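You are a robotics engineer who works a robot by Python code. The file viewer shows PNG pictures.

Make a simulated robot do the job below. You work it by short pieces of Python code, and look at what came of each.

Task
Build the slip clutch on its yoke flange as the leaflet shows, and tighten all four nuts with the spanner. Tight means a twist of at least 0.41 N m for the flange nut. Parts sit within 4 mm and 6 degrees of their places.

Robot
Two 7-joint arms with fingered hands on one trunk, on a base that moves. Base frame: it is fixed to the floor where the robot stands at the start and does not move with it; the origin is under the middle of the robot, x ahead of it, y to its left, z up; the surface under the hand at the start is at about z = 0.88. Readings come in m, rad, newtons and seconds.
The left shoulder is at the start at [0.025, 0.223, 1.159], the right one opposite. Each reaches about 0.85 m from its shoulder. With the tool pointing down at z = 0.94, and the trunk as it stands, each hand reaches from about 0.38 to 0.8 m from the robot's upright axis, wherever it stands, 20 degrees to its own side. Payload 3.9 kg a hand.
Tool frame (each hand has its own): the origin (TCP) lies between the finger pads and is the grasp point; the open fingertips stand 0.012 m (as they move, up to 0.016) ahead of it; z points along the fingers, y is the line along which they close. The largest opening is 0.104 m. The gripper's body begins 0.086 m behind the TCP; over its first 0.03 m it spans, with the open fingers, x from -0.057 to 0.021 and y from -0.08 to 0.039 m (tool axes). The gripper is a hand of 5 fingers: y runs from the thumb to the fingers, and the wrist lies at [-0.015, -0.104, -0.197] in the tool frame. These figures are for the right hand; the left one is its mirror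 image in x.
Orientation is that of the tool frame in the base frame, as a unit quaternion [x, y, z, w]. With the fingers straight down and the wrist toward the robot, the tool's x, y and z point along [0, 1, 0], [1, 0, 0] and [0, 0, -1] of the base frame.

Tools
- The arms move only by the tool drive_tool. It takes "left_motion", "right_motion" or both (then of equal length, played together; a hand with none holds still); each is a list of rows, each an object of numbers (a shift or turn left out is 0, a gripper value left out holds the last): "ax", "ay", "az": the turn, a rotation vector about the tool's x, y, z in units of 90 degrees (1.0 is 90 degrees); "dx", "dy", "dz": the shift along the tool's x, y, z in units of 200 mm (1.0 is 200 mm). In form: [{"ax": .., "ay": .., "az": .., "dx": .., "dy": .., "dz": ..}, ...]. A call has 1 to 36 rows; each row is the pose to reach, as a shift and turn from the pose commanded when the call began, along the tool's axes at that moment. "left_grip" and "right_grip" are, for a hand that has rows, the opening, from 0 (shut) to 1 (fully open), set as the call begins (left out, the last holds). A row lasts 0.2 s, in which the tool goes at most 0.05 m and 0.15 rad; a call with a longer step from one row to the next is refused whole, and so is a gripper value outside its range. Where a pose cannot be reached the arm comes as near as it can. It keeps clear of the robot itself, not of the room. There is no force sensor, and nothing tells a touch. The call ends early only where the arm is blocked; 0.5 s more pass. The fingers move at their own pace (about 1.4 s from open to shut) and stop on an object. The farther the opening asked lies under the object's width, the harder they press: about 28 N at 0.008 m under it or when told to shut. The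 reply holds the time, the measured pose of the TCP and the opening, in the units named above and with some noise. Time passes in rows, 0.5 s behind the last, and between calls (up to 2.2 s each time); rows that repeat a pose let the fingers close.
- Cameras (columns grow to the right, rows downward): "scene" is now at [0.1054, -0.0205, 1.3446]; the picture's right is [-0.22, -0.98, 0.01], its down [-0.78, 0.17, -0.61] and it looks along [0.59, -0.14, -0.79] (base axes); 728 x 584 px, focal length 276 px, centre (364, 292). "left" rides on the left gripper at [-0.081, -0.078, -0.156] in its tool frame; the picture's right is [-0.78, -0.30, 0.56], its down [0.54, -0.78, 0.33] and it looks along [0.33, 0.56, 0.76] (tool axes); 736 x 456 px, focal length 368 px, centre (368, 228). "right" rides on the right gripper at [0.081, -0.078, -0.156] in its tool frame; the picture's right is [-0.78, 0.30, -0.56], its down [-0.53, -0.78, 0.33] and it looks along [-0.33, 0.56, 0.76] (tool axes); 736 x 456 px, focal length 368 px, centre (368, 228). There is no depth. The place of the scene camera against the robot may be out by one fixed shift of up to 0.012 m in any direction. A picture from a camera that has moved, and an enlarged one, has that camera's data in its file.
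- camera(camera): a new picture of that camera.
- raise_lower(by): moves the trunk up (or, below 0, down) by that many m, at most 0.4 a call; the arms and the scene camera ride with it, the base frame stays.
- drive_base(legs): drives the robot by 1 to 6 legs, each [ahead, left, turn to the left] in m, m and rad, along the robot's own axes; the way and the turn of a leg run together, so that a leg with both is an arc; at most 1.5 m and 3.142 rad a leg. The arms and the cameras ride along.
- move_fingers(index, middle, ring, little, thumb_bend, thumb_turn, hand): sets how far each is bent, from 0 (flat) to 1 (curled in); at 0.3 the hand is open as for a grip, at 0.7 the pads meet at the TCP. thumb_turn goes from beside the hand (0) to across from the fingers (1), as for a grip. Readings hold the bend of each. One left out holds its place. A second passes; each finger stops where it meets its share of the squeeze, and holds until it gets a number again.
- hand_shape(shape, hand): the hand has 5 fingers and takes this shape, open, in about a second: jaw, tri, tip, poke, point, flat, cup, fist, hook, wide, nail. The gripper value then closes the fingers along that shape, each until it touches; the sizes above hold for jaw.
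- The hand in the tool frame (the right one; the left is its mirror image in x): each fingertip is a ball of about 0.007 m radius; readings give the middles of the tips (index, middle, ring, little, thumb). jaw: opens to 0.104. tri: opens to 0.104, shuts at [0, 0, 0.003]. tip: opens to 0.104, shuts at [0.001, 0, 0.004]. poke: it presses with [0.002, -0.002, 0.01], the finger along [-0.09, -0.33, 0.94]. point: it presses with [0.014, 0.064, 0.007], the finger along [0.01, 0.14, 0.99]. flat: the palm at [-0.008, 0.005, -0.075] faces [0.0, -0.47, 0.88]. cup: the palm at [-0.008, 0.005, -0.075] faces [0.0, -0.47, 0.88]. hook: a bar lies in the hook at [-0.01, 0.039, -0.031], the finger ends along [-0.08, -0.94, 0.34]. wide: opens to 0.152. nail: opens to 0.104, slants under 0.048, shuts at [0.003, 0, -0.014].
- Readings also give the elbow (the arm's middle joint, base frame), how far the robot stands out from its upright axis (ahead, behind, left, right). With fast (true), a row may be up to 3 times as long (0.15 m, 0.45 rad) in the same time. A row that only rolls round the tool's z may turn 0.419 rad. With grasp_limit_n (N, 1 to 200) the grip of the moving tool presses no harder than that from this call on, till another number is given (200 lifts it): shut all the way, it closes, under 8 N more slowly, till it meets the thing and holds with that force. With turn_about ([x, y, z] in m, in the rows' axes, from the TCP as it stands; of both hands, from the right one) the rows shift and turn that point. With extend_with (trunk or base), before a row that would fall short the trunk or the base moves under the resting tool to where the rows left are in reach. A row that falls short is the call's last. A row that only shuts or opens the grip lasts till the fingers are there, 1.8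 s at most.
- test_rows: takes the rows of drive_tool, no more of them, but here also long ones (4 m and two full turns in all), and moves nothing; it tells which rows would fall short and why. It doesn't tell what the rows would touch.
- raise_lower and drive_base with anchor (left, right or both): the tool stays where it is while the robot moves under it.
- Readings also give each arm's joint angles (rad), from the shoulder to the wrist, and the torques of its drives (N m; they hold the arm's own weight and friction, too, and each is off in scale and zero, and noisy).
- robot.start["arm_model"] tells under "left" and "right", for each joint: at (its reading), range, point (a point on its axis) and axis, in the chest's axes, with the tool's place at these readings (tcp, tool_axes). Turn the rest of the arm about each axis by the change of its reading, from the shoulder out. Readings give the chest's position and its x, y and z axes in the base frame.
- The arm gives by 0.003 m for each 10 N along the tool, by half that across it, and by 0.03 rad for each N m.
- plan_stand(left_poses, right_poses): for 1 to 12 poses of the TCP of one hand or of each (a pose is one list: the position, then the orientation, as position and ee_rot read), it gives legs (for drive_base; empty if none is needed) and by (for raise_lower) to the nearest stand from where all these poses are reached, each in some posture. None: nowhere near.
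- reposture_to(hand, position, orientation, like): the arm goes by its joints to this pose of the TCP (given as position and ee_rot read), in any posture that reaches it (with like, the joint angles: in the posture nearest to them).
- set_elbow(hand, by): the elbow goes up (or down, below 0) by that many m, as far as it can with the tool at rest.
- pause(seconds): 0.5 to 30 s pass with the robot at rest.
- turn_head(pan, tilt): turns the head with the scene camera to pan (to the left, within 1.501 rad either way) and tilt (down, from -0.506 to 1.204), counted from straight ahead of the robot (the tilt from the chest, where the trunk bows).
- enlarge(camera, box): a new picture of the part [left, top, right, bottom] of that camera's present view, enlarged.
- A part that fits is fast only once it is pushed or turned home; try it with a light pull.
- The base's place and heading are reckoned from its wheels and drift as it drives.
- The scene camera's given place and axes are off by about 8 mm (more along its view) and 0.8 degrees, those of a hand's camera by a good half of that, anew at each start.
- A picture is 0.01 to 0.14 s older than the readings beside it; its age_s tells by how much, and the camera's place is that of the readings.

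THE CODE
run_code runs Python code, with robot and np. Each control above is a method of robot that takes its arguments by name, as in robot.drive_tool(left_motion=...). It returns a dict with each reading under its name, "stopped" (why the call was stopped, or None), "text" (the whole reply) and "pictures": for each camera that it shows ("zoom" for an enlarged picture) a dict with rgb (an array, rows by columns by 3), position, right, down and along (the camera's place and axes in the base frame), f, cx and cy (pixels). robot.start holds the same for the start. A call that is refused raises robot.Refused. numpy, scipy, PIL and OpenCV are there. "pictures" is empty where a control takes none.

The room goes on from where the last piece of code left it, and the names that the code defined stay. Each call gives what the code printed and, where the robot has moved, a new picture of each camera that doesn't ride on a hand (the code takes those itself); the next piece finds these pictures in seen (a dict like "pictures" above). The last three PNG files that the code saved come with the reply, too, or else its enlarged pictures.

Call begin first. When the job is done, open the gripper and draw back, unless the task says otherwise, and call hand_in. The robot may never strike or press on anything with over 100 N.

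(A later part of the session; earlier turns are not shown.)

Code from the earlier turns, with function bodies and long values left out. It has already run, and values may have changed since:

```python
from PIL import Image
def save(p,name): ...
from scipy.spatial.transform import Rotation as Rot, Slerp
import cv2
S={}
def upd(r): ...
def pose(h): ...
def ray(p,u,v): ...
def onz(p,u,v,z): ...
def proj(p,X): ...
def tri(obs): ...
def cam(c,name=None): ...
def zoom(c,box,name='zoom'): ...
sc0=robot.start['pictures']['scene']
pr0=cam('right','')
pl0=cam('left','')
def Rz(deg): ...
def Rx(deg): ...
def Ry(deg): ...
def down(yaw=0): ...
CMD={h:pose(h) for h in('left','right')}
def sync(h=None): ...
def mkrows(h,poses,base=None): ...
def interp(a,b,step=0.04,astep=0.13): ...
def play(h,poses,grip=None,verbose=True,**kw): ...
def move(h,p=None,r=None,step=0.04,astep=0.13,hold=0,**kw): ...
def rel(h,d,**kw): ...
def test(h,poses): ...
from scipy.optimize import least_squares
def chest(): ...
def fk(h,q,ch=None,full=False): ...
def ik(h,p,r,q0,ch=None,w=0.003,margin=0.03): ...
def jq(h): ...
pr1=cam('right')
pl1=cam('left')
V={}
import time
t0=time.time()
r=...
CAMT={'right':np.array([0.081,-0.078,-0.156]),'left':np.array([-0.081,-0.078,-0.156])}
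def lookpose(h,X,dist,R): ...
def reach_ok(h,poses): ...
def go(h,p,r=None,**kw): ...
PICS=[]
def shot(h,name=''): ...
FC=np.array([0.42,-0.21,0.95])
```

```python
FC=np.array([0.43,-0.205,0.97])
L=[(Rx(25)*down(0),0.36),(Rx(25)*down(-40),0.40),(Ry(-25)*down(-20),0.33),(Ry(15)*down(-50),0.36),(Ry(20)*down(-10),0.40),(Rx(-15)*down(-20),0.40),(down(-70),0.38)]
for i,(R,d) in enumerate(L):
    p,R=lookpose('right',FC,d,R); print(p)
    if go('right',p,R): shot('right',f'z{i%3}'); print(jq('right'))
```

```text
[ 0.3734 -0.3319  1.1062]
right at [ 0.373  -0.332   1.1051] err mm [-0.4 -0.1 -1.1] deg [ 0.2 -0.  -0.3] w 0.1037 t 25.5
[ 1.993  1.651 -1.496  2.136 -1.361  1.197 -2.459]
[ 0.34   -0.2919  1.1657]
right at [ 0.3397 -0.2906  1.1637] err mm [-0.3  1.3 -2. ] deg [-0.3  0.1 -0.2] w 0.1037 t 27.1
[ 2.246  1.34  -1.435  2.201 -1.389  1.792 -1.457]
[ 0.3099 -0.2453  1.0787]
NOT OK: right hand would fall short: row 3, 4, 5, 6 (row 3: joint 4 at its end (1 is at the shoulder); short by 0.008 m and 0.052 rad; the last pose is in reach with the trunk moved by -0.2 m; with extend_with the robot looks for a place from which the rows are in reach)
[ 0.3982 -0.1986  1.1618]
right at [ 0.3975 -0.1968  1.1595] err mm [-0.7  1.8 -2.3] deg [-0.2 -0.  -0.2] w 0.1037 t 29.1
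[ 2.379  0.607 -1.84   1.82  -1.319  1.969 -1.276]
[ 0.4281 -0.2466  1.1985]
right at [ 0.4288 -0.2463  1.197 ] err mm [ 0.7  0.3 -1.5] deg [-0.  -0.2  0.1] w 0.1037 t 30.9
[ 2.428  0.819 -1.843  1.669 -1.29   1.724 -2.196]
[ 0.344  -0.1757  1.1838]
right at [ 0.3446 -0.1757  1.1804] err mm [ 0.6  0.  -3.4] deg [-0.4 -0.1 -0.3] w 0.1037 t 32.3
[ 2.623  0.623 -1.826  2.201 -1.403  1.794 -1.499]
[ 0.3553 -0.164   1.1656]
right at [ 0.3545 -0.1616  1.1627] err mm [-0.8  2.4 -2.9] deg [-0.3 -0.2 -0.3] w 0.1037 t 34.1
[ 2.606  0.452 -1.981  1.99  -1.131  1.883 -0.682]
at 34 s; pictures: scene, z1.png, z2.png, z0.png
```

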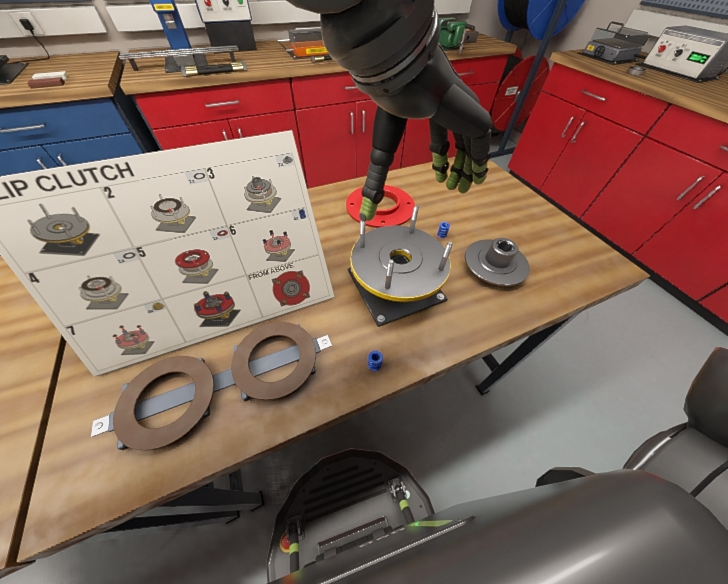

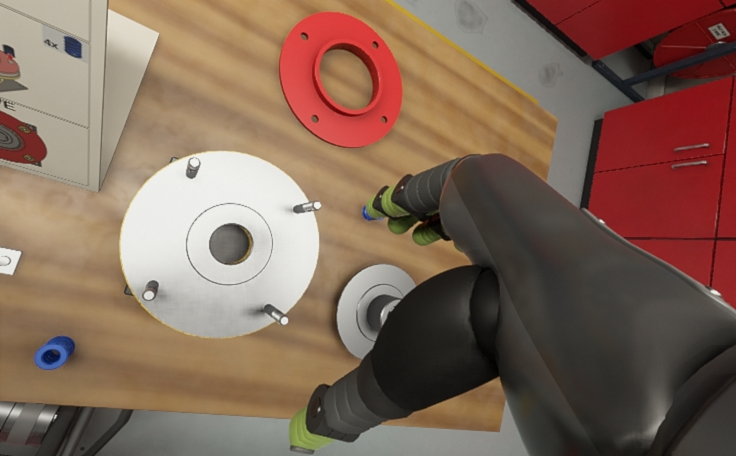

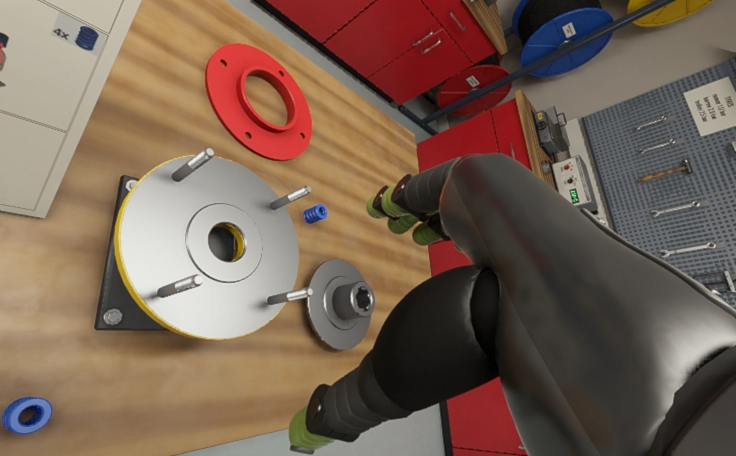

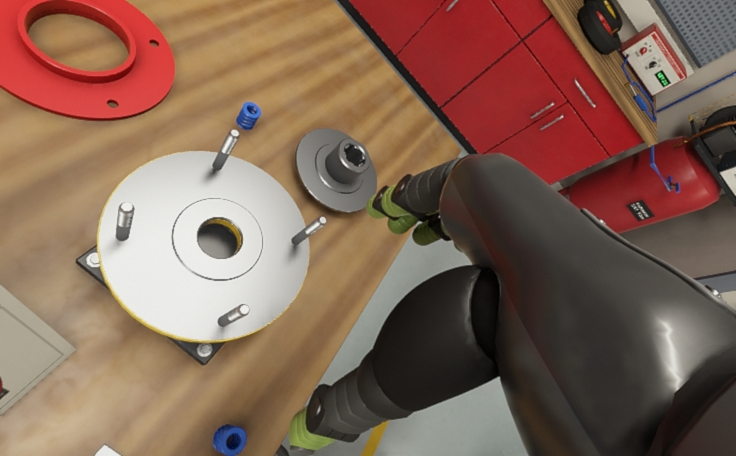

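```python
def camR(p): return np.array([p['right'],p['down'],p['along']]).T
def ortho(M):
    U,_,Vt=np.linalg.svd(M); return U@Vt
def corr(p,x):
    # x: shift (cam axes) and turn (cam axes)
    q=dict(p); Rm=ortho(camR(p)); q['position']=np.array(p['position'])+Rm@x[:3]
    Rm=Rm@cv2.Rodrigues(np.array(x[3:6],float))[0]; q['right'],q['down'],q['along']=Rm.T; return q
HM=np.ones((456,736),np.uint8)*255
cv2.fillPoly(HM,[np.array([(280,456),(282,410),(310,378),(365,345),(380,300),(420,268),(455,258),(405,250),(360,215),(365,185),(410,168),(465,146),(520,150),(600,210),(736,305),(736,456)])],0)
MASK={'right':HM,'left':HM[:,::-1].copy()}
sift=cv2.SIFT_create(contrastThreshold=0.015)
def feats(p):
    if 'kp' not in p:
        g=cv2.cvtColor(p['rgb'],cv2.COLOR_RGB2GRAY); g2=cv2.resize(g,None,fx=2,fy=2,interpolation=cv2.INTER_CUBIC)
        m=MASK.get(p['h']); m=None if m is None else cv2.resize(m,None,fx=2,fy=2)
        k,d=sift.detectAndCompute(g2,m); p['kp']=(np.array([x.pt for x in k])-0.25+0.5)/2; d=np.sqrt(d/d.sum(1,keepdims=True)); p['des']=d
    return p['kp'],p['des']
def rays(p,uv):
    d=np.c_[(uv[:,0]-p['cx'])/p['f'],(uv[:,1]-p['cy'])/p['f'],np.ones(len(uv))]@camR(p).T
    return d/np.linalg.norm(d,axis=1,keepdims=True)
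def match(a,b,tol=0.025,ratio=0.8):
    ka,da=feats(a);kb,db=feats(b)
    D=np.sqrt(np.maximum(2-2*da@db.T,0)); ra=rays(a,ka);rb=rays(b,kb)
    t=np.array(b['position'])-np.array(a['position']); n=np.cross(t,ra); n/=np.linalg.norm(n,axis=1,keepdims=True)
    D[np.abs(n@rb.T)>tol]=9
    j=D.argmin(1); s=np.partition(D,1,axis=1); i=np.arange(len(ka))
    ok=(s[:,0]<ratio*s[:,1])&(s[:,0]<0.45)&(D.argmin(0)[j]==i)
    return i[ok],j[ok]
def tracks(P,minlen=3):
    par={}
    def f(x):
        while par.setdefault(x,x)!=x: x=par[x]
        return x
    for a in range(len(P)):
        for b in range(a+1,len(P)):
            for i,j in zip(*match(P[a],P[b])): par[f((a,i))]=f((b,j))
    G={}
    for x in list(par): G.setdefault(f(x),[]).append(x)
    T=[]
    for g in G.values():
        if len(g)>=minlen and len(set(a for a,_ in g))==len(g):
            X,e=tri([(P[a],*P[a]['kp'][i]) for a,i in g])
            if np.abs(e).max()<7 and all((X-P[a]['position'])@P[a]['along']>0.1 for a,_ in g): T.append((X,[(a,P[a]['kp'][i]) for a,i in g]))
    return T
T=tracks(PICS); print(len(T),sum(np.linalg.norm(X-FC)<0.6 for X,_ in T)); print(np.bincount([a for X,g in T if np.linalg.norm(X-FC)<0.6 for a,_ in g]))
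```

```text
483 421
[299 164 216 196 171  85 132 146  93]
at 34 s; pictures: none, as the robot has not moved
```

```python
from scipy.sparse import lil_matrix
def viewcorr(p,y,piv):
    # world shift + world turn about pivot
    q=dict(p); Rm=cv2.Rodrigues(np.array(y[3:6],float))[0]
    q['position']=piv+Rm@(np.array(p['position'])-piv)+y[:3]
    for k in('right','down','along'): q[k]=Rm@p[k]
    return q
def BA(P,T,hands,fixed={},intr=False,sp=0.0006,sa=0.002,verbose=True):
    nh=len(hands);nv=len(P);nx=len(T)
    vi=np.array([a for X,g in T for a,_ in g]);xi=np.array([k for k,(X,g) in enumerate(T) for _ in g]);uv=np.array([u for X,g in T for _,u in g])
    def views(x):
        out=[]
        for a,p in enumerate(P):
            c=x[10*hands.index(p['h']):][:10] if p['h'] in hands else np.r_[fixed[p['h']],0,0,0,0][:10]
            q=corr(p,c); q['f']=p['f']*(1+c[6]); q['cx']=p['cx']+c[7]*p['f']; q['cy']=p['cy']+c[8]*p['f']; q['k']=c[9]
            out.append(viewcorr(q,x[10*nh+6*a:][:6],p['meas'][0] if p['meas'] else np.array(p['position'])))
        return out
    def f(x):
        Q=views(x); X=x[10*nh+6*nv:].reshape(-1,3); r=np.zeros((len(vi),2))
        for a,q in enumerate(Q):
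            m=vi==a; u=proj(q,X[xi[m]]); c=np.array([q['cx'],q['cy']]); u=c+(u-c)*(1+q['k']*(((u-c)/q['f'])**2).sum(1,keepdims=True)); r[m]=u-uv[m]
        r=r/0.4; n=np.linalg.norm(r,axis=1,keepdims=True)+1e-9; r=r*np.sqrt(2*np.log1p(n**2/2))/n
        pr=np.r_[[0.006]*3,[0.01]*3,[0.01 if intr else 1e-6]*4]
        return np.r_[r.ravel(),(x[:10*nh].reshape(-1,10)/pr).ravel(),(x[10*nh:10*nh+6*nv].reshape(-1,6)/np.r_[[sp]*3,[sa]*3]).ravel()]
    n=10*nh+6*nv+3*nx; J=lil_matrix((2*len(vi)+10*nh+6*nv,n))
    for k in range(len(vi)):
        for rr in(2*k,2*k+1):
            J[rr,:10*nh]=1; J[rr,10*nh+6*vi[k]:10*nh+6*vi[k]+6]=1; o=10*nh+6*nv+3*xi[k]; J[rr,o:o+3]=1
    for k in range(10*nh+6*nv): J[2*len(vi)+k,k]=1
    x=np.r_[np.zeros(10*nh+6*nv),np.array([X for X,g in T]).ravel()]
    from scipy.optimize._numdiff import approx_derivative,group_columns
    import scipy.sparse as sps, scipy.sparse.linalg as spl
    J=J.tocsr(); gr=group_columns(J); lam=1e-3; r=f(x)
    for it in range(60):
        A=approx_derivative(f,x,method='2-point',abs_step=1e-7,f0=r,sparsity=(J,gr)); H=(A.T@A).tocsc(); g=A.T@r
        while True:
            dx=spl.spsolve(H+lam*sps.diags(H.diagonal()),-g); r2=f(x+dx)
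            if r2@r2<r@r or lam>1e4: break
            lam*=5
        imp=r@r-r2@r2; x=x+dx; r=r2; lam/=8
        if imp<0.02 and it>6: break
    if verbose:
        print('it',it,'cost',r@r,'n',2*len(vi),'median px',np.median(np.abs(r[:2*len(vi)]))*0.4)
        E=np.zeros((n,10*nh));E[:10*nh]=np.eye(10*nh); sd=np.sqrt(np.diag(spl.splu(H).solve(E)[:10*nh])) if nh else []
        for k,h in enumerate(hands): print(h,x[10*k:10*k+10]*1000,'\n sd',sd[10*k:10*k+10]*1000)
        print(x[10*nh:10*nh+6*nv].reshape(-1,6)*1000)
    return x,views(x)
t0=time.time()
x,Q=BA(PICS,T,['right'],intr=True); x,Q=BA(PICS,T,['right']); print(time.time()-t0)
for p,q in zip(PICS,Q): print((p['meas'][0]-p['cmd'][0])*1000, (p['meas'][1]*p['cmd'][1].inv()).as_rotvec()*1000)
```

```text
it 42 cost 3245.1709703870774 n 3394 median px 0.15206710043798377
right [ 6.5072 -0.7868  3.2559 -1.6434 -2.9859 -7.8179 -0.5086 -0.7812  1.3994
  0.2315] 
 sd [1.2141 0.6599 2.7094 1.8963 1.9307 2.0297 2.4194 1.3025 0.9382 0.8905]
[[ 0.051  -0.7585  1.0102 -0.5854  0.7628  0.9147]
 [-0.3375  0.8436 -0.6143 -0.2807 -0.6238 -0.3773]
 [ 0.2554  0.3816  0.7009  0.2727 -0.9696  1.1261]
 [-0.8743 -0.1396  0.311  -0.6575  1.2475  1.019 ]
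 [-0.0027  0.467  -0.224   0.036   0.0012 -1.7033]
 [-0.1235  0.3471 -0.7047  1.0512  1.8207 -0.409 ]
 [ 0.6909 -0.3133  0.4082  0.1917 -1.0737 -0.2464]
 [ 0.5532 -0.1575  0.2088  0.2668 -2.1797 -0.438 ]
 [-0.1827 -0.6317 -1.0823  1.0503  0.2724  1.0436]]
it 35 cost 3292.233928789193 n 3394 median px 0.15076425190554446
right [ 6.3385 -0.9084  3.1598 -0.7471 -1.9749 -7.7377  0.     -0.      0.
  0.    ] 
 sd [1.2041 0.651  2.6726 1.7738 1.6429 2.004  0.001  0.001  0.001  0.001 ]
[[ 0.0663 -0.709   1.0157 -0.735   0.6935  1.0144]
 [-0.3354  0.8214 -0.6358 -0.3196 -0.661  -0.3446]
 [ 0.2888  0.3861  0.6631  0.2277 -1.0347  1.2193]
 [-0.9214 -0.1397  0.3103 -0.4836  1.1692  1.0321]
 [-0.0114  0.4558 -0.1687  0.252   0.0684 -1.8521]
 [-0.1368  0.3109 -0.6837  1.1294  1.9191 -0.5395]
 [ 0.7274 -0.3138  0.4217  0.235  -0.8083 -0.1931]
 [ 0.5509 -0.1463  0.1693  0.0935 -2.2815 -0.2414]
 [-0.2008 -0.6216 -1.0843  1.0075  0.17    0.8613]]
13.471033096313477
[-0.4975  1.3246 -1.1812] [-4.2433  4.2433 -2.8288]
[-0.581   0.0661 -1.2696] [-3.4629 -1.9993 -2.7057]
[ 1.3128  0.3343 -1.0696] [-4.4243  0.6561 -3.6543]
[-0.4264 -0.1001 -1.1003] [ 4.2269 -0.1563 -5.829 ]
[-0.2618  1.2734 -1.9984] [-5.2074  1.6638 -3.621 ]
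[-0.6939  1.79   -2.3383] [-3.8412 -0.3684 -3.7048]
[ 0.7202  0.2795 -1.5152] [-0.7976 -3.7021  2.1924]
[ 0.5666  0.0333 -3.3871] [-6.5097 -2.3613 -5.0927]
[-0.8381  2.4143 -2.8734] [-5.563  -3.0123 -5.2841]
at 34 s; pictures: none, as the robot has not moved
```

```python
CAL={'right':x[:6].copy(),'left':np.zeros(6),'scene':np.zeros(6)}
Q0=Q
from scipy.ndimage import map_coordinates,gaussian_filter
def smooth(p,s=0.7):
    if 'sm' not in p: p['sm']=gaussian_filter(p['rgb'].astype(np.float32),(s,s,0))
    return p['sm']
def samp(p,uv):
    im=smooth(p); return np.stack([map_coordinates(im[...,c],[uv[...,1]-0.5,uv[...,0]-0.5],order=1,mode='nearest') for c in range(3)],-1)
def circ(c,r,n=90,N=None):
    a=np.arange(n)*2*np.pi/n; P=np.c_[np.cos(a),np.sin(a),0*a]*r
    if N is not None: P=N.apply(P)
    return np.array(c)+P
def edges(p,X,Xt,w=4,thr=6,line=False):
    u=proj(p,X); t=proj(p,Xt)-u; t/=np.linalg.norm(t,axis=1,keepdims=True); n=np.c_[-t[:,1],t[:,0]]
    s=np.arange(-w-1,w+1.01,0.25); v=samp(p,u[:,None]+s[None,:,None]*n[:,None])
    if line:
        g=v.mean(2); g=(np.roll(g,6,1)+np.roll(g,-6,1))/2-g; g[:,:6]=0; g[:,-6:]=0; g=g[:,2:-2]
    else: g=np.linalg.norm(v[:,4:]-v[:,:-4],axis=2)
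    k=g.argmax(1); ss=s[2:-2][k]; H,W=p['rgb'].shape[:2]
    e=u+ss[:,None]*n; ok=(g.max(1)>thr)&(k>0)&(k<g.shape[1]-1)&(e[:,0]>2)&(e[:,0]<W-2)&(e[:,1]>2)&(e[:,1]<H-2)
    if p.get('h') in MASK and not p.get('zoom') and not p.get('nomask'): ok&=MASK[p['h']][np.clip(e[:,1].astype(int),0,H-1),np.clip(e[:,0].astype(int),0,W-1)]>0
    return e,n,ok
def fitcirc(P,c,r,ws=(5,3,2),fixz=False,fixr=False,line=False,tilt=False,thr=6,sel=None):
    x=np.r_[c,r,0,0].astype(float); x0=x.copy()
    pw=np.array([0,0,1e5*fixz,1e5*fixr,1e5*(not tilt),1e5*(not tilt)])
    def pts(x): return circ(x[:3],x[3],120,Rot.from_rotvec([x[4],x[5],0]))
    for w in ws:
        X=pts(x); E=[edges(p,X,np.roll(X,-1,0)-np.roll(X,1,0)+X,w,thr,line) for p in P]
        if sel: E=[(e,n,ok&sel(p,X,x)) for p,(e,n,ok) in zip(P,E)]
        def f(x):
            X=pts(x); return np.concatenate([((proj(p,X)-e)*n).sum(1)[ok] for p,(e,n,ok) in zip(P,E)]+[(x-x0)*pw])
        s=least_squares(f,x,loss='cauchy',f_scale=0.5,x_scale=[1e-3]*4+[1e-2]*2); x=s.x
    return x if tilt else x[:4],round(float(np.median(np.abs(s.fun))),2),len(s.fun)
def draw(p,things,name,box=None,sc=None):
    im=p['rgb']; H,W=im.shape[:2]; box=box or [0,0,W,H]; l,t,r,b=[int(v) for v in box]; l=max(l,0);t=max(t,0); sc=sc or min(1000/(r-l),800/(b-t))
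    im=cv2.resize(im[t:b,l:r],None,fx=sc,fy=sc,interpolation=cv2.INTER_CUBIC)
    cols=[(0,255,0),(255,0,255),(0,255,255),(255,255,0),(255,0,0)]
    for k,X in enumerate(things):
        for u in np.atleast_2d(proj(p,X)):
            u=(u-[l,t])*sc-0.5
            if np.abs(u).max()<1e4: cv2.circle(im,(int(u[0]*16),int(u[1]*16)),16 if np.ndim(X)>1 else 40,cols[k%5],-1,cv2.LINE_AA,4)
    if name: Image.fromarray(im).save(name+'.png')
    return im
tips={'FL':[(0,166,231),(1,174,274),(2,149,196),(6,152,287),(8,126,208)],'BL':[(0,224,131),(1,160,119),(2,262,118),(6,194,162),(8,235,133)],'BR':[(0,326,188),(1,303,137),(2,355,213),(6,316,205)],'FR':[(0,292,285),(1,328,260),(2,276,310),(6,284,321)]}
print(len(Q))
for k,v in tips.items(): print(k,tri([(Q[a],u,w) for a,u,w in v[:3]]))
c,_=tri([(Q[0],236,229),(Q[1],224,223),(Q[2],240,233)]); print(c)
print(onz(Q[0],196,229,c[2])-c,onz(Q[0],131,229,c[2])-c,onz(Q[0],217,229,c[2])-c)
```

```text
9
FL (array([ 0.3771, -0.1627,  1.0291]), [array([0.2, 0.1]), array([-0.2,  0.1]), array([-0. , -0.1])])
BL (array([ 0.4874, -0.1498,  1.03  ]), [array([0.7, 0.3]), array([-0.4, -0.2]), array([-0.5, -0.2])])
BR (array([ 0.5023, -0.2605,  1.0289]), [array([-0.2,  0.5]), array([ 0.1, -0.7]), array([-0.1, -0.1])])
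FR (array([ 0.39  , -0.2733,  1.0297]), [array([0. , 0.6]), array([ 0.1, -0.6]), array([-0.3, -0.3])])
[ 0.4398 -0.2101  0.9606]
[-0.0218  0.0322  0.    ] [-0.053   0.0773  0.    ] [-0.0104  0.0157  0.    ]
at 34 s; pictures: none, as the robot has not moved
```

```python
c=np.array([0.4392,-0.2113,0.968])
f1=fitcirc(Q,c,0.0385,line=True,ws=(5,3,2)); print('boss',f1)
f2=fitcirc(Q,c-[0,0,0.002],0.092,ws=(5,3,2)); print('rim',f2)
f3=fitcirc(Q,c,0.0185,ws=(4,2,2)); print('bore',f3)
hs=[tri([(Q[0],*a),(Q[1],*b),(Q[6],*d)]) for a,b,d in [((305,99),(197,26),(304,36)),((363,113),(268,21),(375,44)),((369,169),(309,86),(379,117)),((312,159),(245,99),(315,119))]]
for h_ in hs: print(h_)
rc=np.mean([h_[0] for h_ in hs],0); print(rc)
f4=fitcirc(Q,rc,0.092); print('red rim',f4)
f5=fitcirc(Q,rc+[0,0,0.015],0.047); print('collar',f5)
print('hubtop',tri([(Q[1],416,253),(Q[7],363,299),(Q[8],354,156)]))
print('spr1',tri([(Q[0],15,334),(Q[6],50,356),(Q[7],29,415),(Q[8],232,440)]))
print('spr2',tri([(Q[0],370,240),(Q[1],346,166),(Q[7],323,212),(Q[8],251,110)]))
print('table',np.sort([tri([(Q[a],*u) for a,u in g])[0][2] for X,g in T if abs(X[2]-0.88)<0.025]))
draw(Q[7],[circ(f[0][:3],f[0][3]) for f in(f1,f2,f3,f4,f5)],'z0',[60,20,400,360]);
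```

```text
boss (array([ 0.4384, -0.2119,  0.9684,  0.0413]), 0.01, 1051)
rim (array([ 0.4385, -0.2118,  0.965 ,  0.0957]), 0.25, 1054)
bore (array([ 0.4384, -0.2118,  0.9693,  0.0213]), 0.25, 1081)
(array([ 0.7355, -0.1962,  0.8866]), [array([0.5, 0.3]), array([-0.5, -0.4]), array([-0.3,  0.1])])
(array([ 0.7886, -0.2901,  0.8936]), [array([-0.8,  1.1]), array([ 0.2, -1.7]), array([0.1, 0. ])])
(array([ 0.6902, -0.3424,  0.8952]), [array([-0.5, -0.4]), array([-2.4, -1.2]), array([2.4, 2.3])])
(array([ 0.6371, -0.2534,  0.8924]), [array([ 0.5, -0.2]), array([-0.3,  0.3]), array([-0.2,  0. ])])
[ 0.7128 -0.2705  0.892 ]
red rim (array([ 0.716 , -0.2736,  0.8872,  0.0959]), 0.24, 843)
collar (array([ 0.7131, -0.2727,  0.9   ,  0.0493]), 0.44, 865)
hubtop (array([ 0.4274, -0.4516,  0.9431]), [array([-1.2,  0.4]), array([0.3, 0.1]), array([ 0.5, -0.7])])
spr1 (array([ 0.28  , -0.1105,  0.9094]), [array([ 1.9, -0.9]), array([ 0.8, -0.4]), array([-0.2,  0.4]), array([0.2, 1.9])])
spr2 (array([ 0.5581, -0.3836,  0.9128]), [array([-0.5,  0.5]), array([ 1. , -0.8]), array([-1.1, -0.7]), array([1. , 0.1])])
table [0.8573 0.8588 0.8691 0.8695 0.8725 0.8731 0.8741 0.875  0.8762 0.8763
 0.8763 0.8765 0.8765 0.8765 0.8767 0.8768 0.8768 0.8769 0.877  0.8771
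 0.8773 0.8773 0.8774 0.8776 0.8777 0.8777 0.8778 0.8778 0.878  0.878
 0.8781 0.8785 0.8787 0.8788 0.8788 0.8788 0.8789 0.8791 0.8791 0.8792
 0.8793 0.8793 0.8793 0.8794 0.8795 0.8795 0.8797 0.8797 0.8798 0.8798
 0.8799 0.8801 0.8802 0.8802 0.8802 0.8803 0.8803 0.8805 0.8805 0.8805
 0.8807 0.8808 0.8808 0.8809 0.8809 0.8809 0.8809 0.8809 0.881  0.881
 0.8812 0.8813 0.8813 0.8813 0.8814 0.8814 0.8814 0.8815 0.8815 0.8816
 0.8817 0.8818 0.8819 0.8819 0.882  0.882  0.882  0.8821 0.8821 0.8823
 0.8825 0.8825 0.8826 0.8826 0.8826 0.8827 0.883  0.8834 0.8834 0.8837
 0.8837 0.8838 0.8839 0.8839 0.884  0.884  0.8841 0.8841 0.8841 0.8842
 0.8842 0.8844 0.8845 0.8847 0.8847 0.8847 0.8848 0.8848 0.8849 0.885
 0.885  0.8853 0.8855 0.8855 0.8857 0.8857 0.8858 0.886  0.8862 0.8862
 0.8863 0.8864 0.8868 0.8868 0.8868 0.8868 0.8868 0.8873 0.8874 0.8875
 0.8875 0.8875 0.8875 0.8878 0.8883 0.8883 0.8884 0.8888 0.8888 0.8889
 0.8889 0.8889 0.8891 0.8891 0.8892 0.8892 0.8893 0.8897 0.8899 0.8899
 0.8903 0.8903 0.8903 0.8906 0.8907 0.8908 0.891  0.8915 0.8921 0.8923
 0.8925 0.8927 0.8929 0.893  0.8931 0.8932 0.8933 0.8935 0.8937 0.8942
 0.8947 0.8951 0.8952 0.8957 0.896  0.8962 0.8963 0.8967 0.8969 0.8972
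 0.8982 0.8984 0.8987 0.8994 0.8999 0.9    0.9002 0.9009 0.9009 0.901
 0.9011 0.9011 0.9014 0.9017 0.9017 0.9019 0.9019 0.9025 0.9032 0.9032
 0.9037 0.9038 0.9039 0.9047 0.9072 0.9073 0.9073 0.9103 0.9105 0.9105
 0.9108 0.9109 0.911  0.9113 0.9114 0.9131 0.9237]
at 34 s; pictures: z0.png
```

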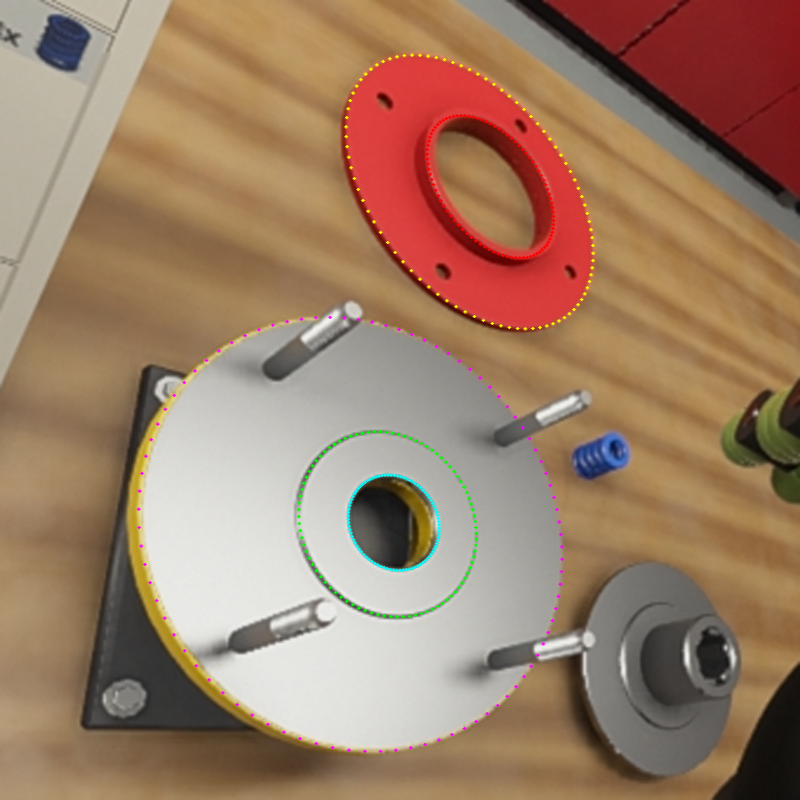

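```python
FC=np.array([0.4384,-0.2118,0.967])
go('right',[0.42,-0.42,1.2],down(-20))
n0=len(PICS)
go('left',[0.36,0.27,1.26],down(0))
RC=np.array([0.33,0.14,0.9])
L=[(Ry(10)*down(0),0.48),(Ry(15)*down(30),0.45),(Ry(20)*Rx(-20)*down(0),0.42),(Ry(20)*Rx(-25)*down(40),0.42),(Ry(20)*down(-25),0.42),(Ry(15)*Rx(10)*down(55),0.42)]
for i,(R,d) in enumerate(L):
    p,R=lookpose('left',RC,d,R); print(p, test('left',interp(CMD['left'],(p,R))).split('\n')[0])
print(jq('left'))
```

```text
right at [ 0.4192 -0.4185  1.1961] err mm [-0.8  1.5 -3.9] deg [-0.1 -0.1 -0. ] w 0.1037 t 36.7
left at [0.3573 0.2715 1.26  ] err mm [-2.7  1.5  0. ] deg [0.1 0.1 0.2] w 0.104 t 38.4
[0.2801 0.1896 1.2013] every row is in reach
[0.297  0.1395 1.1784] every row is in reach
[0.3243 0.2698 1.1152] every row is in reach
[0.3143 0.2294 1.1344] every row is in reach
[0.3635 0.2219 1.1353] every row is in reach
[0.3016 0.0661 1.1386] every row is in reach
[ 2.241  1.073 -1.21   1.972  1.696 -1.89   0.922]
at 38 s; pictures: scene
```

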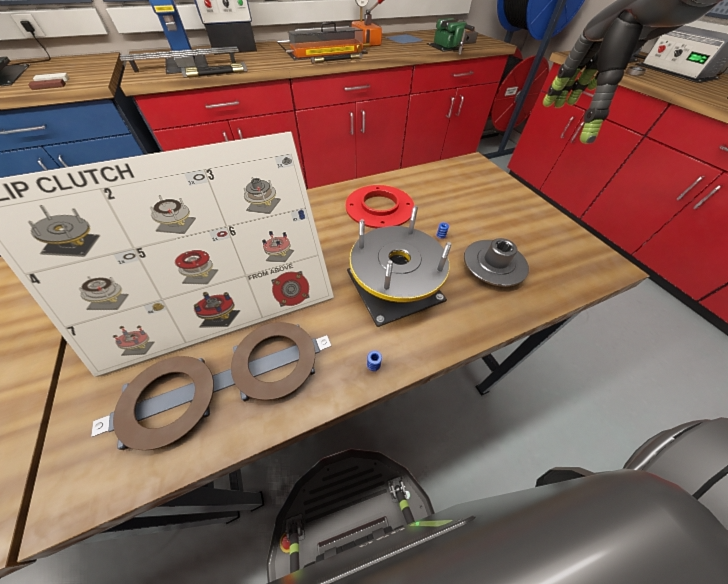

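```python
for i,(R,d) in enumerate(L):
    p,R=lookpose('left',RC,d,R)
    if go('left',p,R): shot('left',f'z{i%3}')
PL=PICS[n0:]
T2=tracks(PL); print(len(T2)); x2,QL=BA(PL,T2,['left'])
```

```text
left at [0.2796 0.1889 1.2007] err mm [-0.5 -0.7 -0.6] deg [ 0.1 -0.1 -0.3] w 0.104 t 39.7
left at [0.2962 0.1401 1.1782] err mm [-0.8  0.6 -0.2] deg [-0.1 -0.1  0.1] w 0.104 t 41.3
left at [0.3248 0.2694 1.1135] err mm [ 0.5 -0.4 -1.7] deg [-0.2 -0.2 -0.2] w 0.104 t 42.9
left at [0.3152 0.2303 1.1345] err mm [0.9 0.9 0.1] deg [ 0.3 -0.1 -0.2] w 0.104 t 44.6
left at [0.3642 0.223  1.1353] err mm [ 0.7  1.1 -0. ] deg [-0.  -0.1 -0. ] w 0.104 t 47.2
left at [0.301  0.0677 1.1378] err mm [-0.6  1.6 -0.8] deg [-0.2 -0.1  0.1] w 0.104 t 50.0
789
it 27 cost 2560.8644964955065 n 5868 median px 0.10732945067413185
left [-0.4217  1.7075 -2.584   5.379  -4.6157 -2.9897 -0.     -0.     -0.
  0.    ] 
 sd [1.5938 0.7967 3.6375 1.9852 1.9231 2.5486 0.001  0.001  0.001  0.001 ]
[[ 0.2956 -0.6859 -0.6322 -1.0003 -1.353   0.2649]
 [ 0.6413  0.2579  0.8973 -0.1292 -1.2795 -0.3784]
 [-0.4309  0.3932  0.0898  0.3381  0.6417 -0.4148]
 [-0.0913  0.009   0.3278  0.4454  1.1965  0.7873]
 [-0.3875  0.2297 -1.1286  1.3946  0.5746 -2.21  ]
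 [ 0.0441 -0.1332  0.4678 -0.1313 -1.08    0.6608]]
at 50 s; pictures: scene, z0.png, z1.png, z2.png
```

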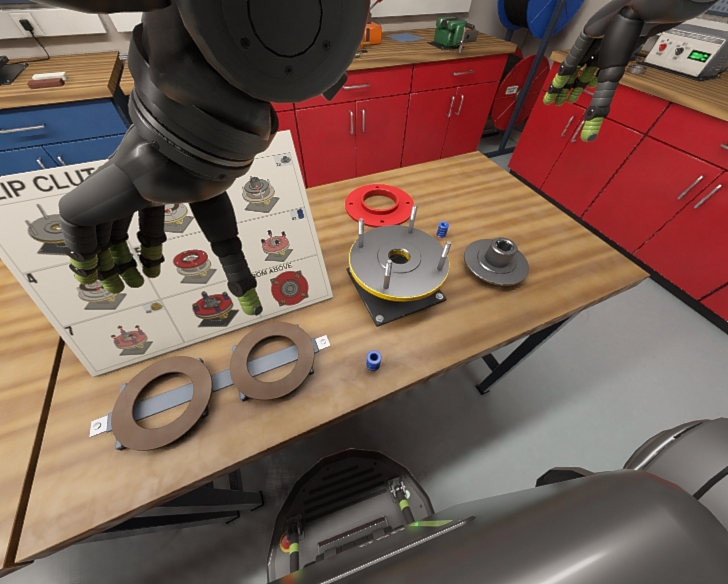

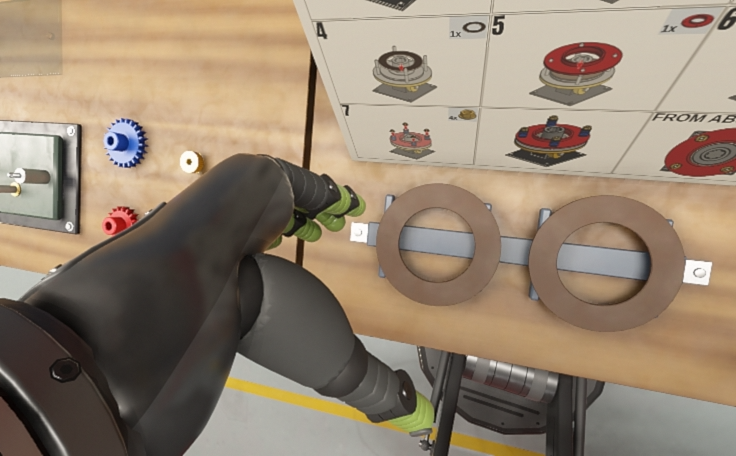

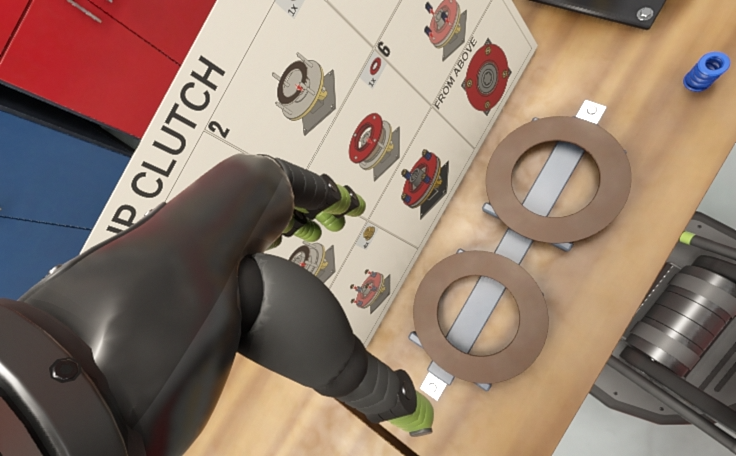

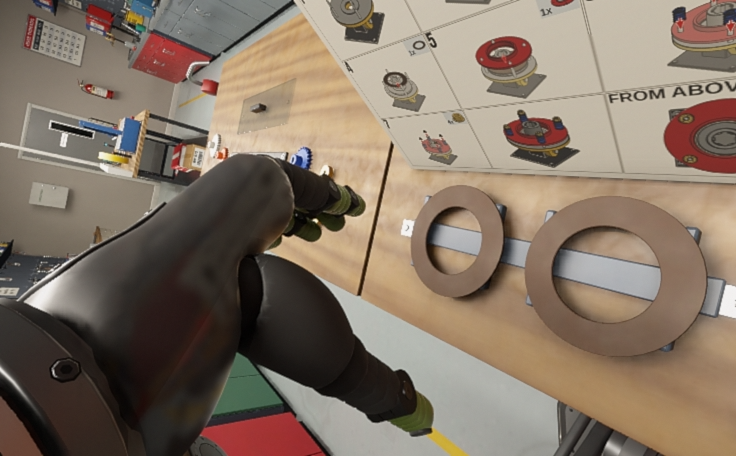

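```python
for i,(X,R,d) in enumerate([(FC+[0,0.03,0],Ry(10)*down(0),0.40),(FC,down(-40),0.38),(FC+[0,0.03,0],Rx(-20)*down(-10),0.40)]):
    p,R=lookpose('left',X,d,R); print(p)
    if go('left',p,R): shot('left',f'z{i%3}'); print(jq('left'))
for p,h in[(pl0,'left'),(pl1,'left'),(pr0,'right'),(pr1,'right')]:
    p=dict(p);p['h']=h;p['meas']=None;PICS.append(p)
T=tracks(PICS); print(len(T)); x,Q=BA(PICS,T,['right','left'])
CAL['right']=x[:6].copy();CAL['left']=x[10:16].copy()
QL=Q[9:15]
for c in([0.312,0.228,0.895],[0.335,0.057,0.895]):
    a=fitcirc(QL,c,0.07,ws=(8,4,2,2)); b=fitcirc(QL,a[0][:3],0.043,ws=(6,3,2)); print(a,b)
```

```text
[ 0.4051 -0.127   1.1902]
left at [ 0.4049 -0.126   1.1923] err mm [-0.2  1.   2.1] deg [-0.2 -0.1  0.1] w 0.104 t 52.6
[ 2.342 -0.051 -1.637  1.356  1.831 -1.545  1.398]
[ 0.4254 -0.1276  1.1626]
left at [ 0.424  -0.1276  1.1614] err mm [-1.4  0.  -1.2] deg [-0.1 -0.  -0.2] w 0.104 t 54.3
[ 2.155  0.148 -1.555  1.595  1.632 -1.19   0.846]
[ 0.3775 -0.0462  1.1454]
left at [ 0.3754 -0.0441  1.1459] err mm [-2.1  2.1  0.5] deg [-0.2  0.2 -0. ] w 0.104 t 56.3
[ 2.215  0.49  -1.59   2.126  1.435 -1.176  1.726]
1381
code16:38: MatrixRankWarning: Matrix is exactly singular
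  dx=spl.spsolve(H+lam*sps.diags(H.diagonal()),-g); r2=f(x+dx)
it 59 cost nan n 10458 median px nan
Traceback (most recent call last):
  File "code21", line 6, in <module>
    T=tracks(PICS); print(len(T)); x,Q=BA(PICS,T,['right','left'])
                                       ~~^^^^^^^^^^^^^^^^^^^^^^^^^
  File "code16", line 45, in BA
    E=np.zeros((n,10*nh));E[:10*nh]=np.eye(10*nh); sd=np.sqrt(np.diag(spl.splu(H).solve(E)[:10*nh])) if nh else []
                                                                      ~~~~~~~~^^^
RuntimeError: Factor is exactly singular
at 56 s; pictures: scene, z0.png, z1.png, z2.png
```

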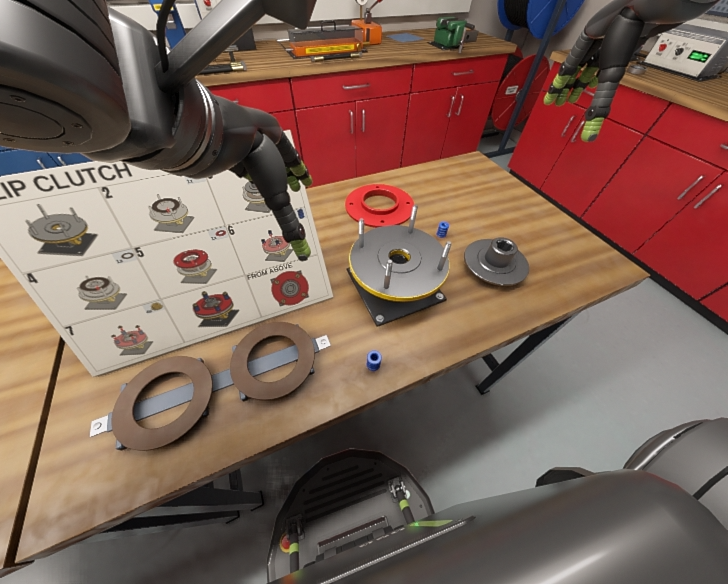

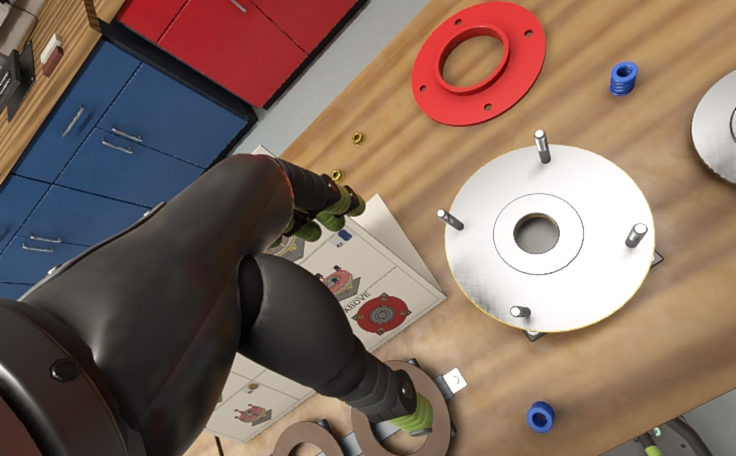

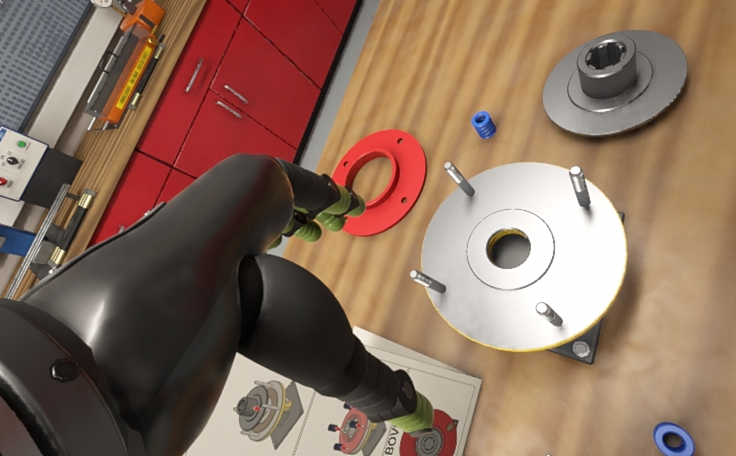

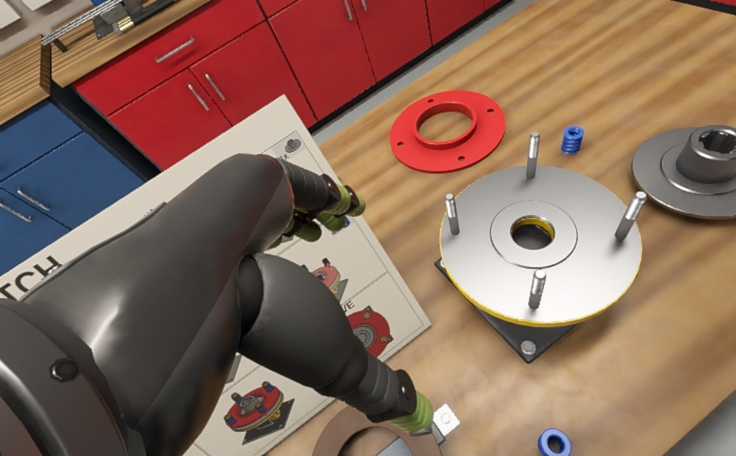

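```python
def goodT(P,T,maxd=3.5):
    out=[]
    for X,g in T:
        d=np.array([(X-P[a]['position'])/np.linalg.norm(X-P[a]['position']) for a,_ in g])
        if np.linalg.norm(X-P[g[0][0]]['position'])<maxd and (d@d.T).min()<np.cos(np.radians(3)): out.append((X,g))
    return out
CAL['left']=x2[:6].copy()
T=goodT(PICS,T); print(len(T))
g=[]
BOSS=np.array([0.4384,-0.2119,0.9684])
for a in list(range(9))+[15,16,17]:
    q=corr(PICS[a],CAL[PICS[a]['h']]); f=fitcirc([q],BOSS,0.0413,line=True,fixz=True,ws=(7,4,2,2)); print(a,f); g.append((a,proj(q,f[0][:3])))
x,Q=BA(PICS,T+[(BOSS,g)]*8,['right','left'])
CAL['right']=x[:6].copy();CAL['left']=x[10:16].copy()
QL=Q[9:15]; QF=Q[:9]+Q[15:18]
print(fitcirc(QF,BOSS,0.0413,line=True))
for c in([0.312,0.228,0.895],[0.335,0.057,0.895]):
    a=fitcirc(QL,c,0.07,ws=(8,4,2,2)); b=fitcirc(QL,a[0][:3],0.043,ws=(6,3,2)); print(a,b)
```

```text
1362
0 (array([ 0.4383, -0.211 ,  0.9684,  0.0413]), 0.01, 124)
1 (array([ 0.4389, -0.2127,  0.9684,  0.0414]), 0.01, 123)
2 (array([ 0.4379, -0.2125,  0.9684,  0.0413]), 0.0, 125)
3 (array([ 0.4399, -0.212 ,  0.9684,  0.0414]), 0.01, 117)
4 (array([ 0.4383, -0.2122,  0.9684,  0.0413]), 0.01, 126)
5 (array([ 0.4388, -0.2127,  0.9684,  0.0414]), 0.0, 126)
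6 (array([ 0.4375, -0.2115,  0.9684,  0.0413]), 0.01, 126)
7 (array([ 0.4371, -0.2113,  0.9684,  0.0414]), 0.02, 106)
8 (array([ 0.4387, -0.212 ,  0.9684,  0.0415]), 0.01, 126)
15 (array([ 0.4382, -0.2126,  0.9684,  0.0405]), 0.0, 126)
16 (array([ 0.4382, -0.2112,  0.9684,  0.0404]), 0.01, 125)
17 (array([ 0.4381, -0.2133,  0.9684,  0.0406]), 0.02, 115)
it 51 cost 6617.764974528828 n 10532 median px 0.12257281061723596
right [ 4.1479 -1.008   7.7885 -1.3738 -1.8463 -6.0703  0.     -0.     -0.
  0.    ] 
 sd [0.5073 0.4326 0.6105 0.9943 1.0526 1.0274 0.001  0.001  0.001  0.001 ]
left [-2.0009  1.5163 -4.4017  4.355  -4.0625 -2.4537 -0.      0.      0.
  0.    ] 
 sd [0.5102 0.4181 0.5953 1.037  0.9901 0.9763 0.001  0.001  0.001  0.001 ]
[[ 0.2478 -0.8229  0.6161 -0.6671  0.218   0.3938]
 [-0.2843  0.9862 -0.2541  0.3687 -0.2638 -0.4382]
 [ 0.2538  0.1351  0.7647  0.7607 -1.9678  0.4028]
 [-1.3919 -0.6234  0.062  -0.4214  0.2858 -0.2197]
 [ 0.0354  0.1962 -0.0116  0.2291  0.2038 -1.6712]
 [ 0.1777  0.5393 -0.7551  2.2128  0.878   0.0616]
 [ 1.0869 -0.5912  0.0261  0.905  -1.4377 -0.0413]
 [ 0.6118 -0.219  -0.1473  0.9466 -2.2582 -0.0679]
 [ 0.0489 -0.1927 -0.9945  2.0602  0.6104  1.4601]
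 [ 0.1972 -0.5857 -0.6435 -1.6073 -0.8097  0.0679]
 [ 0.5825  0.3818  0.7181  0.3008 -0.9318 -0.3272]
 [-0.707  -0.1846  0.0152  0.6558  1.4016  0.1218]
 [-0.2226 -0.2285  0.191   1.0721  1.4458  0.8818]
 [-1.0592  0.1    -1.3792  0.8521  1.2939 -2.0332]
 [-0.0509  0.548   0.1438  0.4505 -0.8563  0.2049]
 [ 0.2377  0.3329  0.4742  0.3642 -1.3016 -0.2176]
 [-0.2557 -0.2569  0.7025 -1.4743  0.6761  0.1273]
 [ 0.1454  1.0727 -0.0774  2.1683 -1.7592  0.8138]
 [ 0.2553 -0.0337  0.5848  1.705  -0.1129 -1.5293]
 [ 0.2437 -0.6725 -0.1012 -4.5792  0.3172 -0.2933]
 [-0.1679 -0.0737  0.2014 -1.5162 -1.1778  0.1702]
 [ 0.1153  0.3031 -0.101  -2.1379  1.6288  0.0837]]
(array([ 0.4391, -0.2116,  0.9672,  0.0409]), 0.0, 1399)
(array([0.3169, 0.2169, 0.8986, 0.0698]), 0.25, 708) (array([0.3171, 0.2168, 0.8988, 0.0425]), 0.5, 724)
(array([0.3372, 0.0501, 0.8988, 0.0697]), 0.26, 709) (array([0.3375, 0.0502, 0.8986, 0.0424]), 0.26, 723)
at 56 s; pictures: none, as the robot has not moved
```

```python
go('left',[0.34,0.05,1.12],down(-10))
r=upd(robot.hand_shape(shape='wide',hand='left')); print(r['left_width'],r['left_bend'],r['left_fingertips'])
for g in(0.96,0.92,0.88,1.0):
    move('left',grip=g,hold=2); print(g,S['left_bend'],S['left_fingertips'])
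for tg in([0.337,0.05,0.885],[0.317,0.217,0.885],[0.439,-0.212,1.1],[0.439,-0.212,0.96]):
    print(tg,test('left',interp(CMD['left'],(tg,down(-10)))).split('\n')[0])
p=shot('left','left')
```

```text
left at [0.3393 0.0514 1.1209] err mm [-0.7  1.4  0.9] deg [ 0.1 -0.1  0. ] w 0.104 t 58.1
0.1493 [0.15, 0.18, 0.14, 0.05, 0.0, 1.0] [[-0.0051, 0.0811, -0.0142], [0.0105, 0.0806, -0.0107], [0.0283, 0.0807, -0.0151], [0.0437, 0.0727, -0.0326], [-0.0003, -0.0827, -0.0144]]
left at [0.3399 0.0494 1.121 ] err mm [-0.1 -0.6  1. ] deg [ 0.1 -0.1  0. ] w 0.1451 t 60.2
0.96 [0.17, 0.18, 0.16, 0.02, 0.0, 1.0] [[-0.007, 0.0794, -0.0125], [0.0112, 0.0802, -0.0104], [0.0273, 0.0803, -0.0142], [0.0451, 0.0755, -0.0351], [0.0001, -0.0802, -0.0114]]
left at [0.3399 0.0494 1.121 ] err mm [-0.1 -0.6  1. ] deg [ 0.1 -0.1  0. ] w 0.1416 t 61.6
0.92 [0.2, 0.2, 0.17, 0.09, 0.0, 1.0] [[-0.0053, 0.076, -0.0091], [0.0107, 0.0763, -0.0083], [0.0268, 0.0781, -0.0122], [0.0436, 0.0723, -0.0308], [-0.0001, -0.0772, -0.0098]]
left at [0.3399 0.0494 1.121 ] err mm [-0.1 -0.6  1. ] deg [ 0.1 -0.1  0. ] w 0.1335 t 62.9
0.88 [0.22, 0.22, 0.2, 0.12, 0.0, 1.0] [[-0.0057, 0.0724, -0.0072], [0.0103, 0.0736, -0.0049], [0.0273, 0.0736, -0.0084], [0.0426, 0.0694, -0.0301], [0.0003, -0.0739, -0.0071]]
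left at [0.3399 0.0494 1.121 ] err mm [-0.1 -0.6  1. ] deg [ 0.1 -0.1  0. ] w 0.1519 t 64.1
1.0 [0.14, 0.16, 0.13, 0.0, 0.0, 1.0] [[-0.006, 0.0823, -0.0158], [0.011, 0.0832, -0.0137], [0.0279, 0.0828, -0.0173], [0.0456, 0.0774, -0.0358], [-0.0003, -0.0841, -0.0164]]
[0.337, 0.05, 0.885] every row is in reach
[0.317, 0.217, 0.885] left hand would fall short: row 3, 4, 5, 6, 7, 8 (row 3: joint 4 at its end (1 is at the shoulder); short by 0.007 m and 0.0 rad; the last pose is in reach with the trunk moved by 0.05 m; with extend_with the robot looks for a place from which the rows are in reach)
[0.439, -0.212, 1.1] every row is in reach
[0.439, -0.212, 0.96] every row is in reach
at 64 s; pictures: scene, left.png
```

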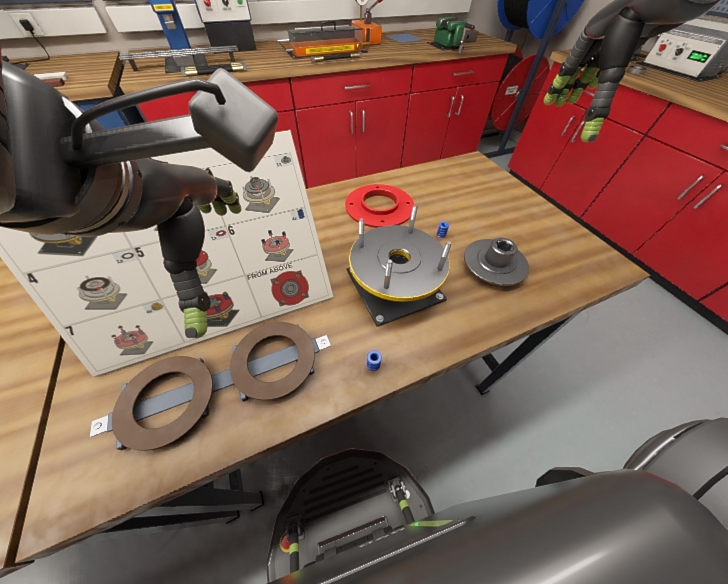

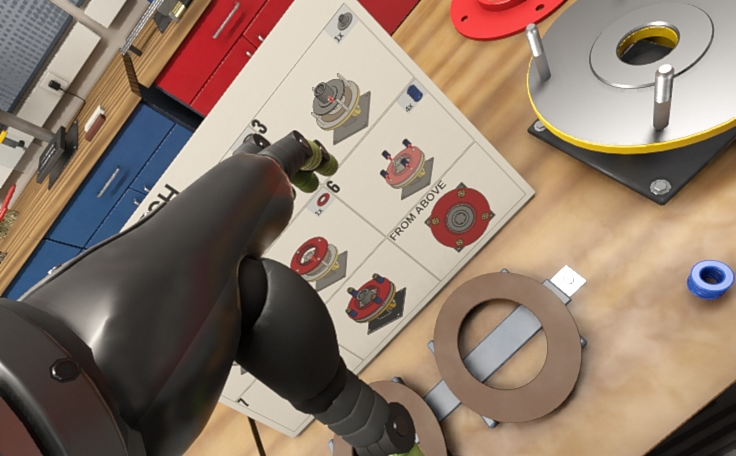

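```python
def aim(h,X,dist,R,uv):
    # pose of hand h with orientation R so that X shows at pixel uv at distance dist
    if h=='right': a,r,d=np.array([-0.33,0.56,0.76]),np.array([-0.78,0.30,-0.56]),np.array([-0.53,-0.78,0.33])
    else: a,r,d=np.array([0.33,0.56,0.76]),np.array([-0.78,-0.30,0.56]),np.array([0.54,-0.78,0.33])
    v=a+r*(uv[0]-368)/368+d*(uv[1]-228)/368; v/=np.linalg.norm(v)
    return np.array(X)-R.apply(CAMT[h]+dist*v),R
def cshot(h,name=''):
    p=shot(h,name); PICS.pop(); q=corr(p,CAL[h]); return q
def czoom(h,X,half,name='zoom',p=None):
    # enlarged picture around world point X (half = half width in px of the normal picture)
    p=p or cshot(h); u=proj(p,X); H,W=p['rgb'].shape[:2]; hh=half*H/W
    l=np.clip(u[0]-half,0,W-2*half); t=np.clip(u[1]-hh,0,H-2*hh)
    z=dict(zoom(h,[l,t,l+2*half,t+2*hh],name)); z['h']=h; z['zoom']=True
    return corr(z,CAL[h])
def tips(h):
    p,r=pose(h); return p+r.apply(np.array(S[h+'_fingertips']))
move('left',grip=0.92)
for R in[Rx(50)*down(0),Rx(60)*down(0),Rx(60)*down(20)]:
    p,R=aim('right',[0.34,0.05,1.14],0.42,R,(130,230)); print(p,test('right',interp(CMD['right'],(p,R))).split('\n')[0])
```

```text
left at [0.3399 0.0494 1.121 ] err mm [-0.1 -0.6  1. ] deg [ 0.1 -0.1  0. ] w 0.1396 t 65.5
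[ 0.2907 -0.2245  1.1857] every row is in reach
[ 0.2907 -0.2282  1.1374] every row is in reach
[ 0.342  -0.2324  1.1301] every row is in reach
at 66 s; pictures: scene
```

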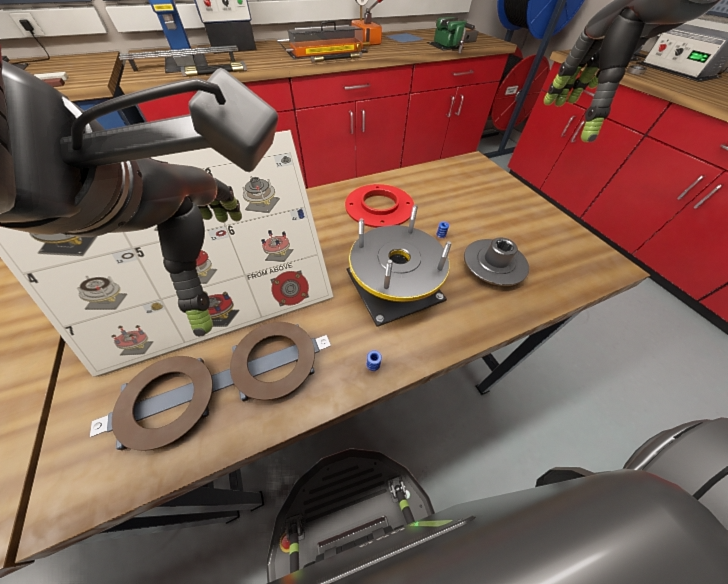

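```python
p,R=aim('right',[0.34,0.05,1.14],0.45,Rx(60)*down(0),(130,230))
go('right',p+[0,0,0.015],R)
q=cshot('right','z0'); z=czoom('right',[0.34,0.05,1.14],110,'',q)
def ball(p,X,r=0.007):
    d=np.array(X)-p['position'];d/=np.linalg.norm(d);a=np.cross(d,[0,0.1,1]);a/=np.linalg.norm(a);b=np.cross(d,a);t=np.arange(24)*np.pi/12
    return X+r*(np.outer(np.cos(t),a)+np.outer(np.sin(t),b))
draw(z,[ball(z,X) for X in tips('left')],'z1');
```

```text
right at [ 0.2796 -0.2558  1.1597] err mm [-2.  -0.9 -3.1] deg [-0.2 -0.2  0.1] w 0.1037 t 68.5
at 68 s; pictures: scene, z0.png, z1.png
```

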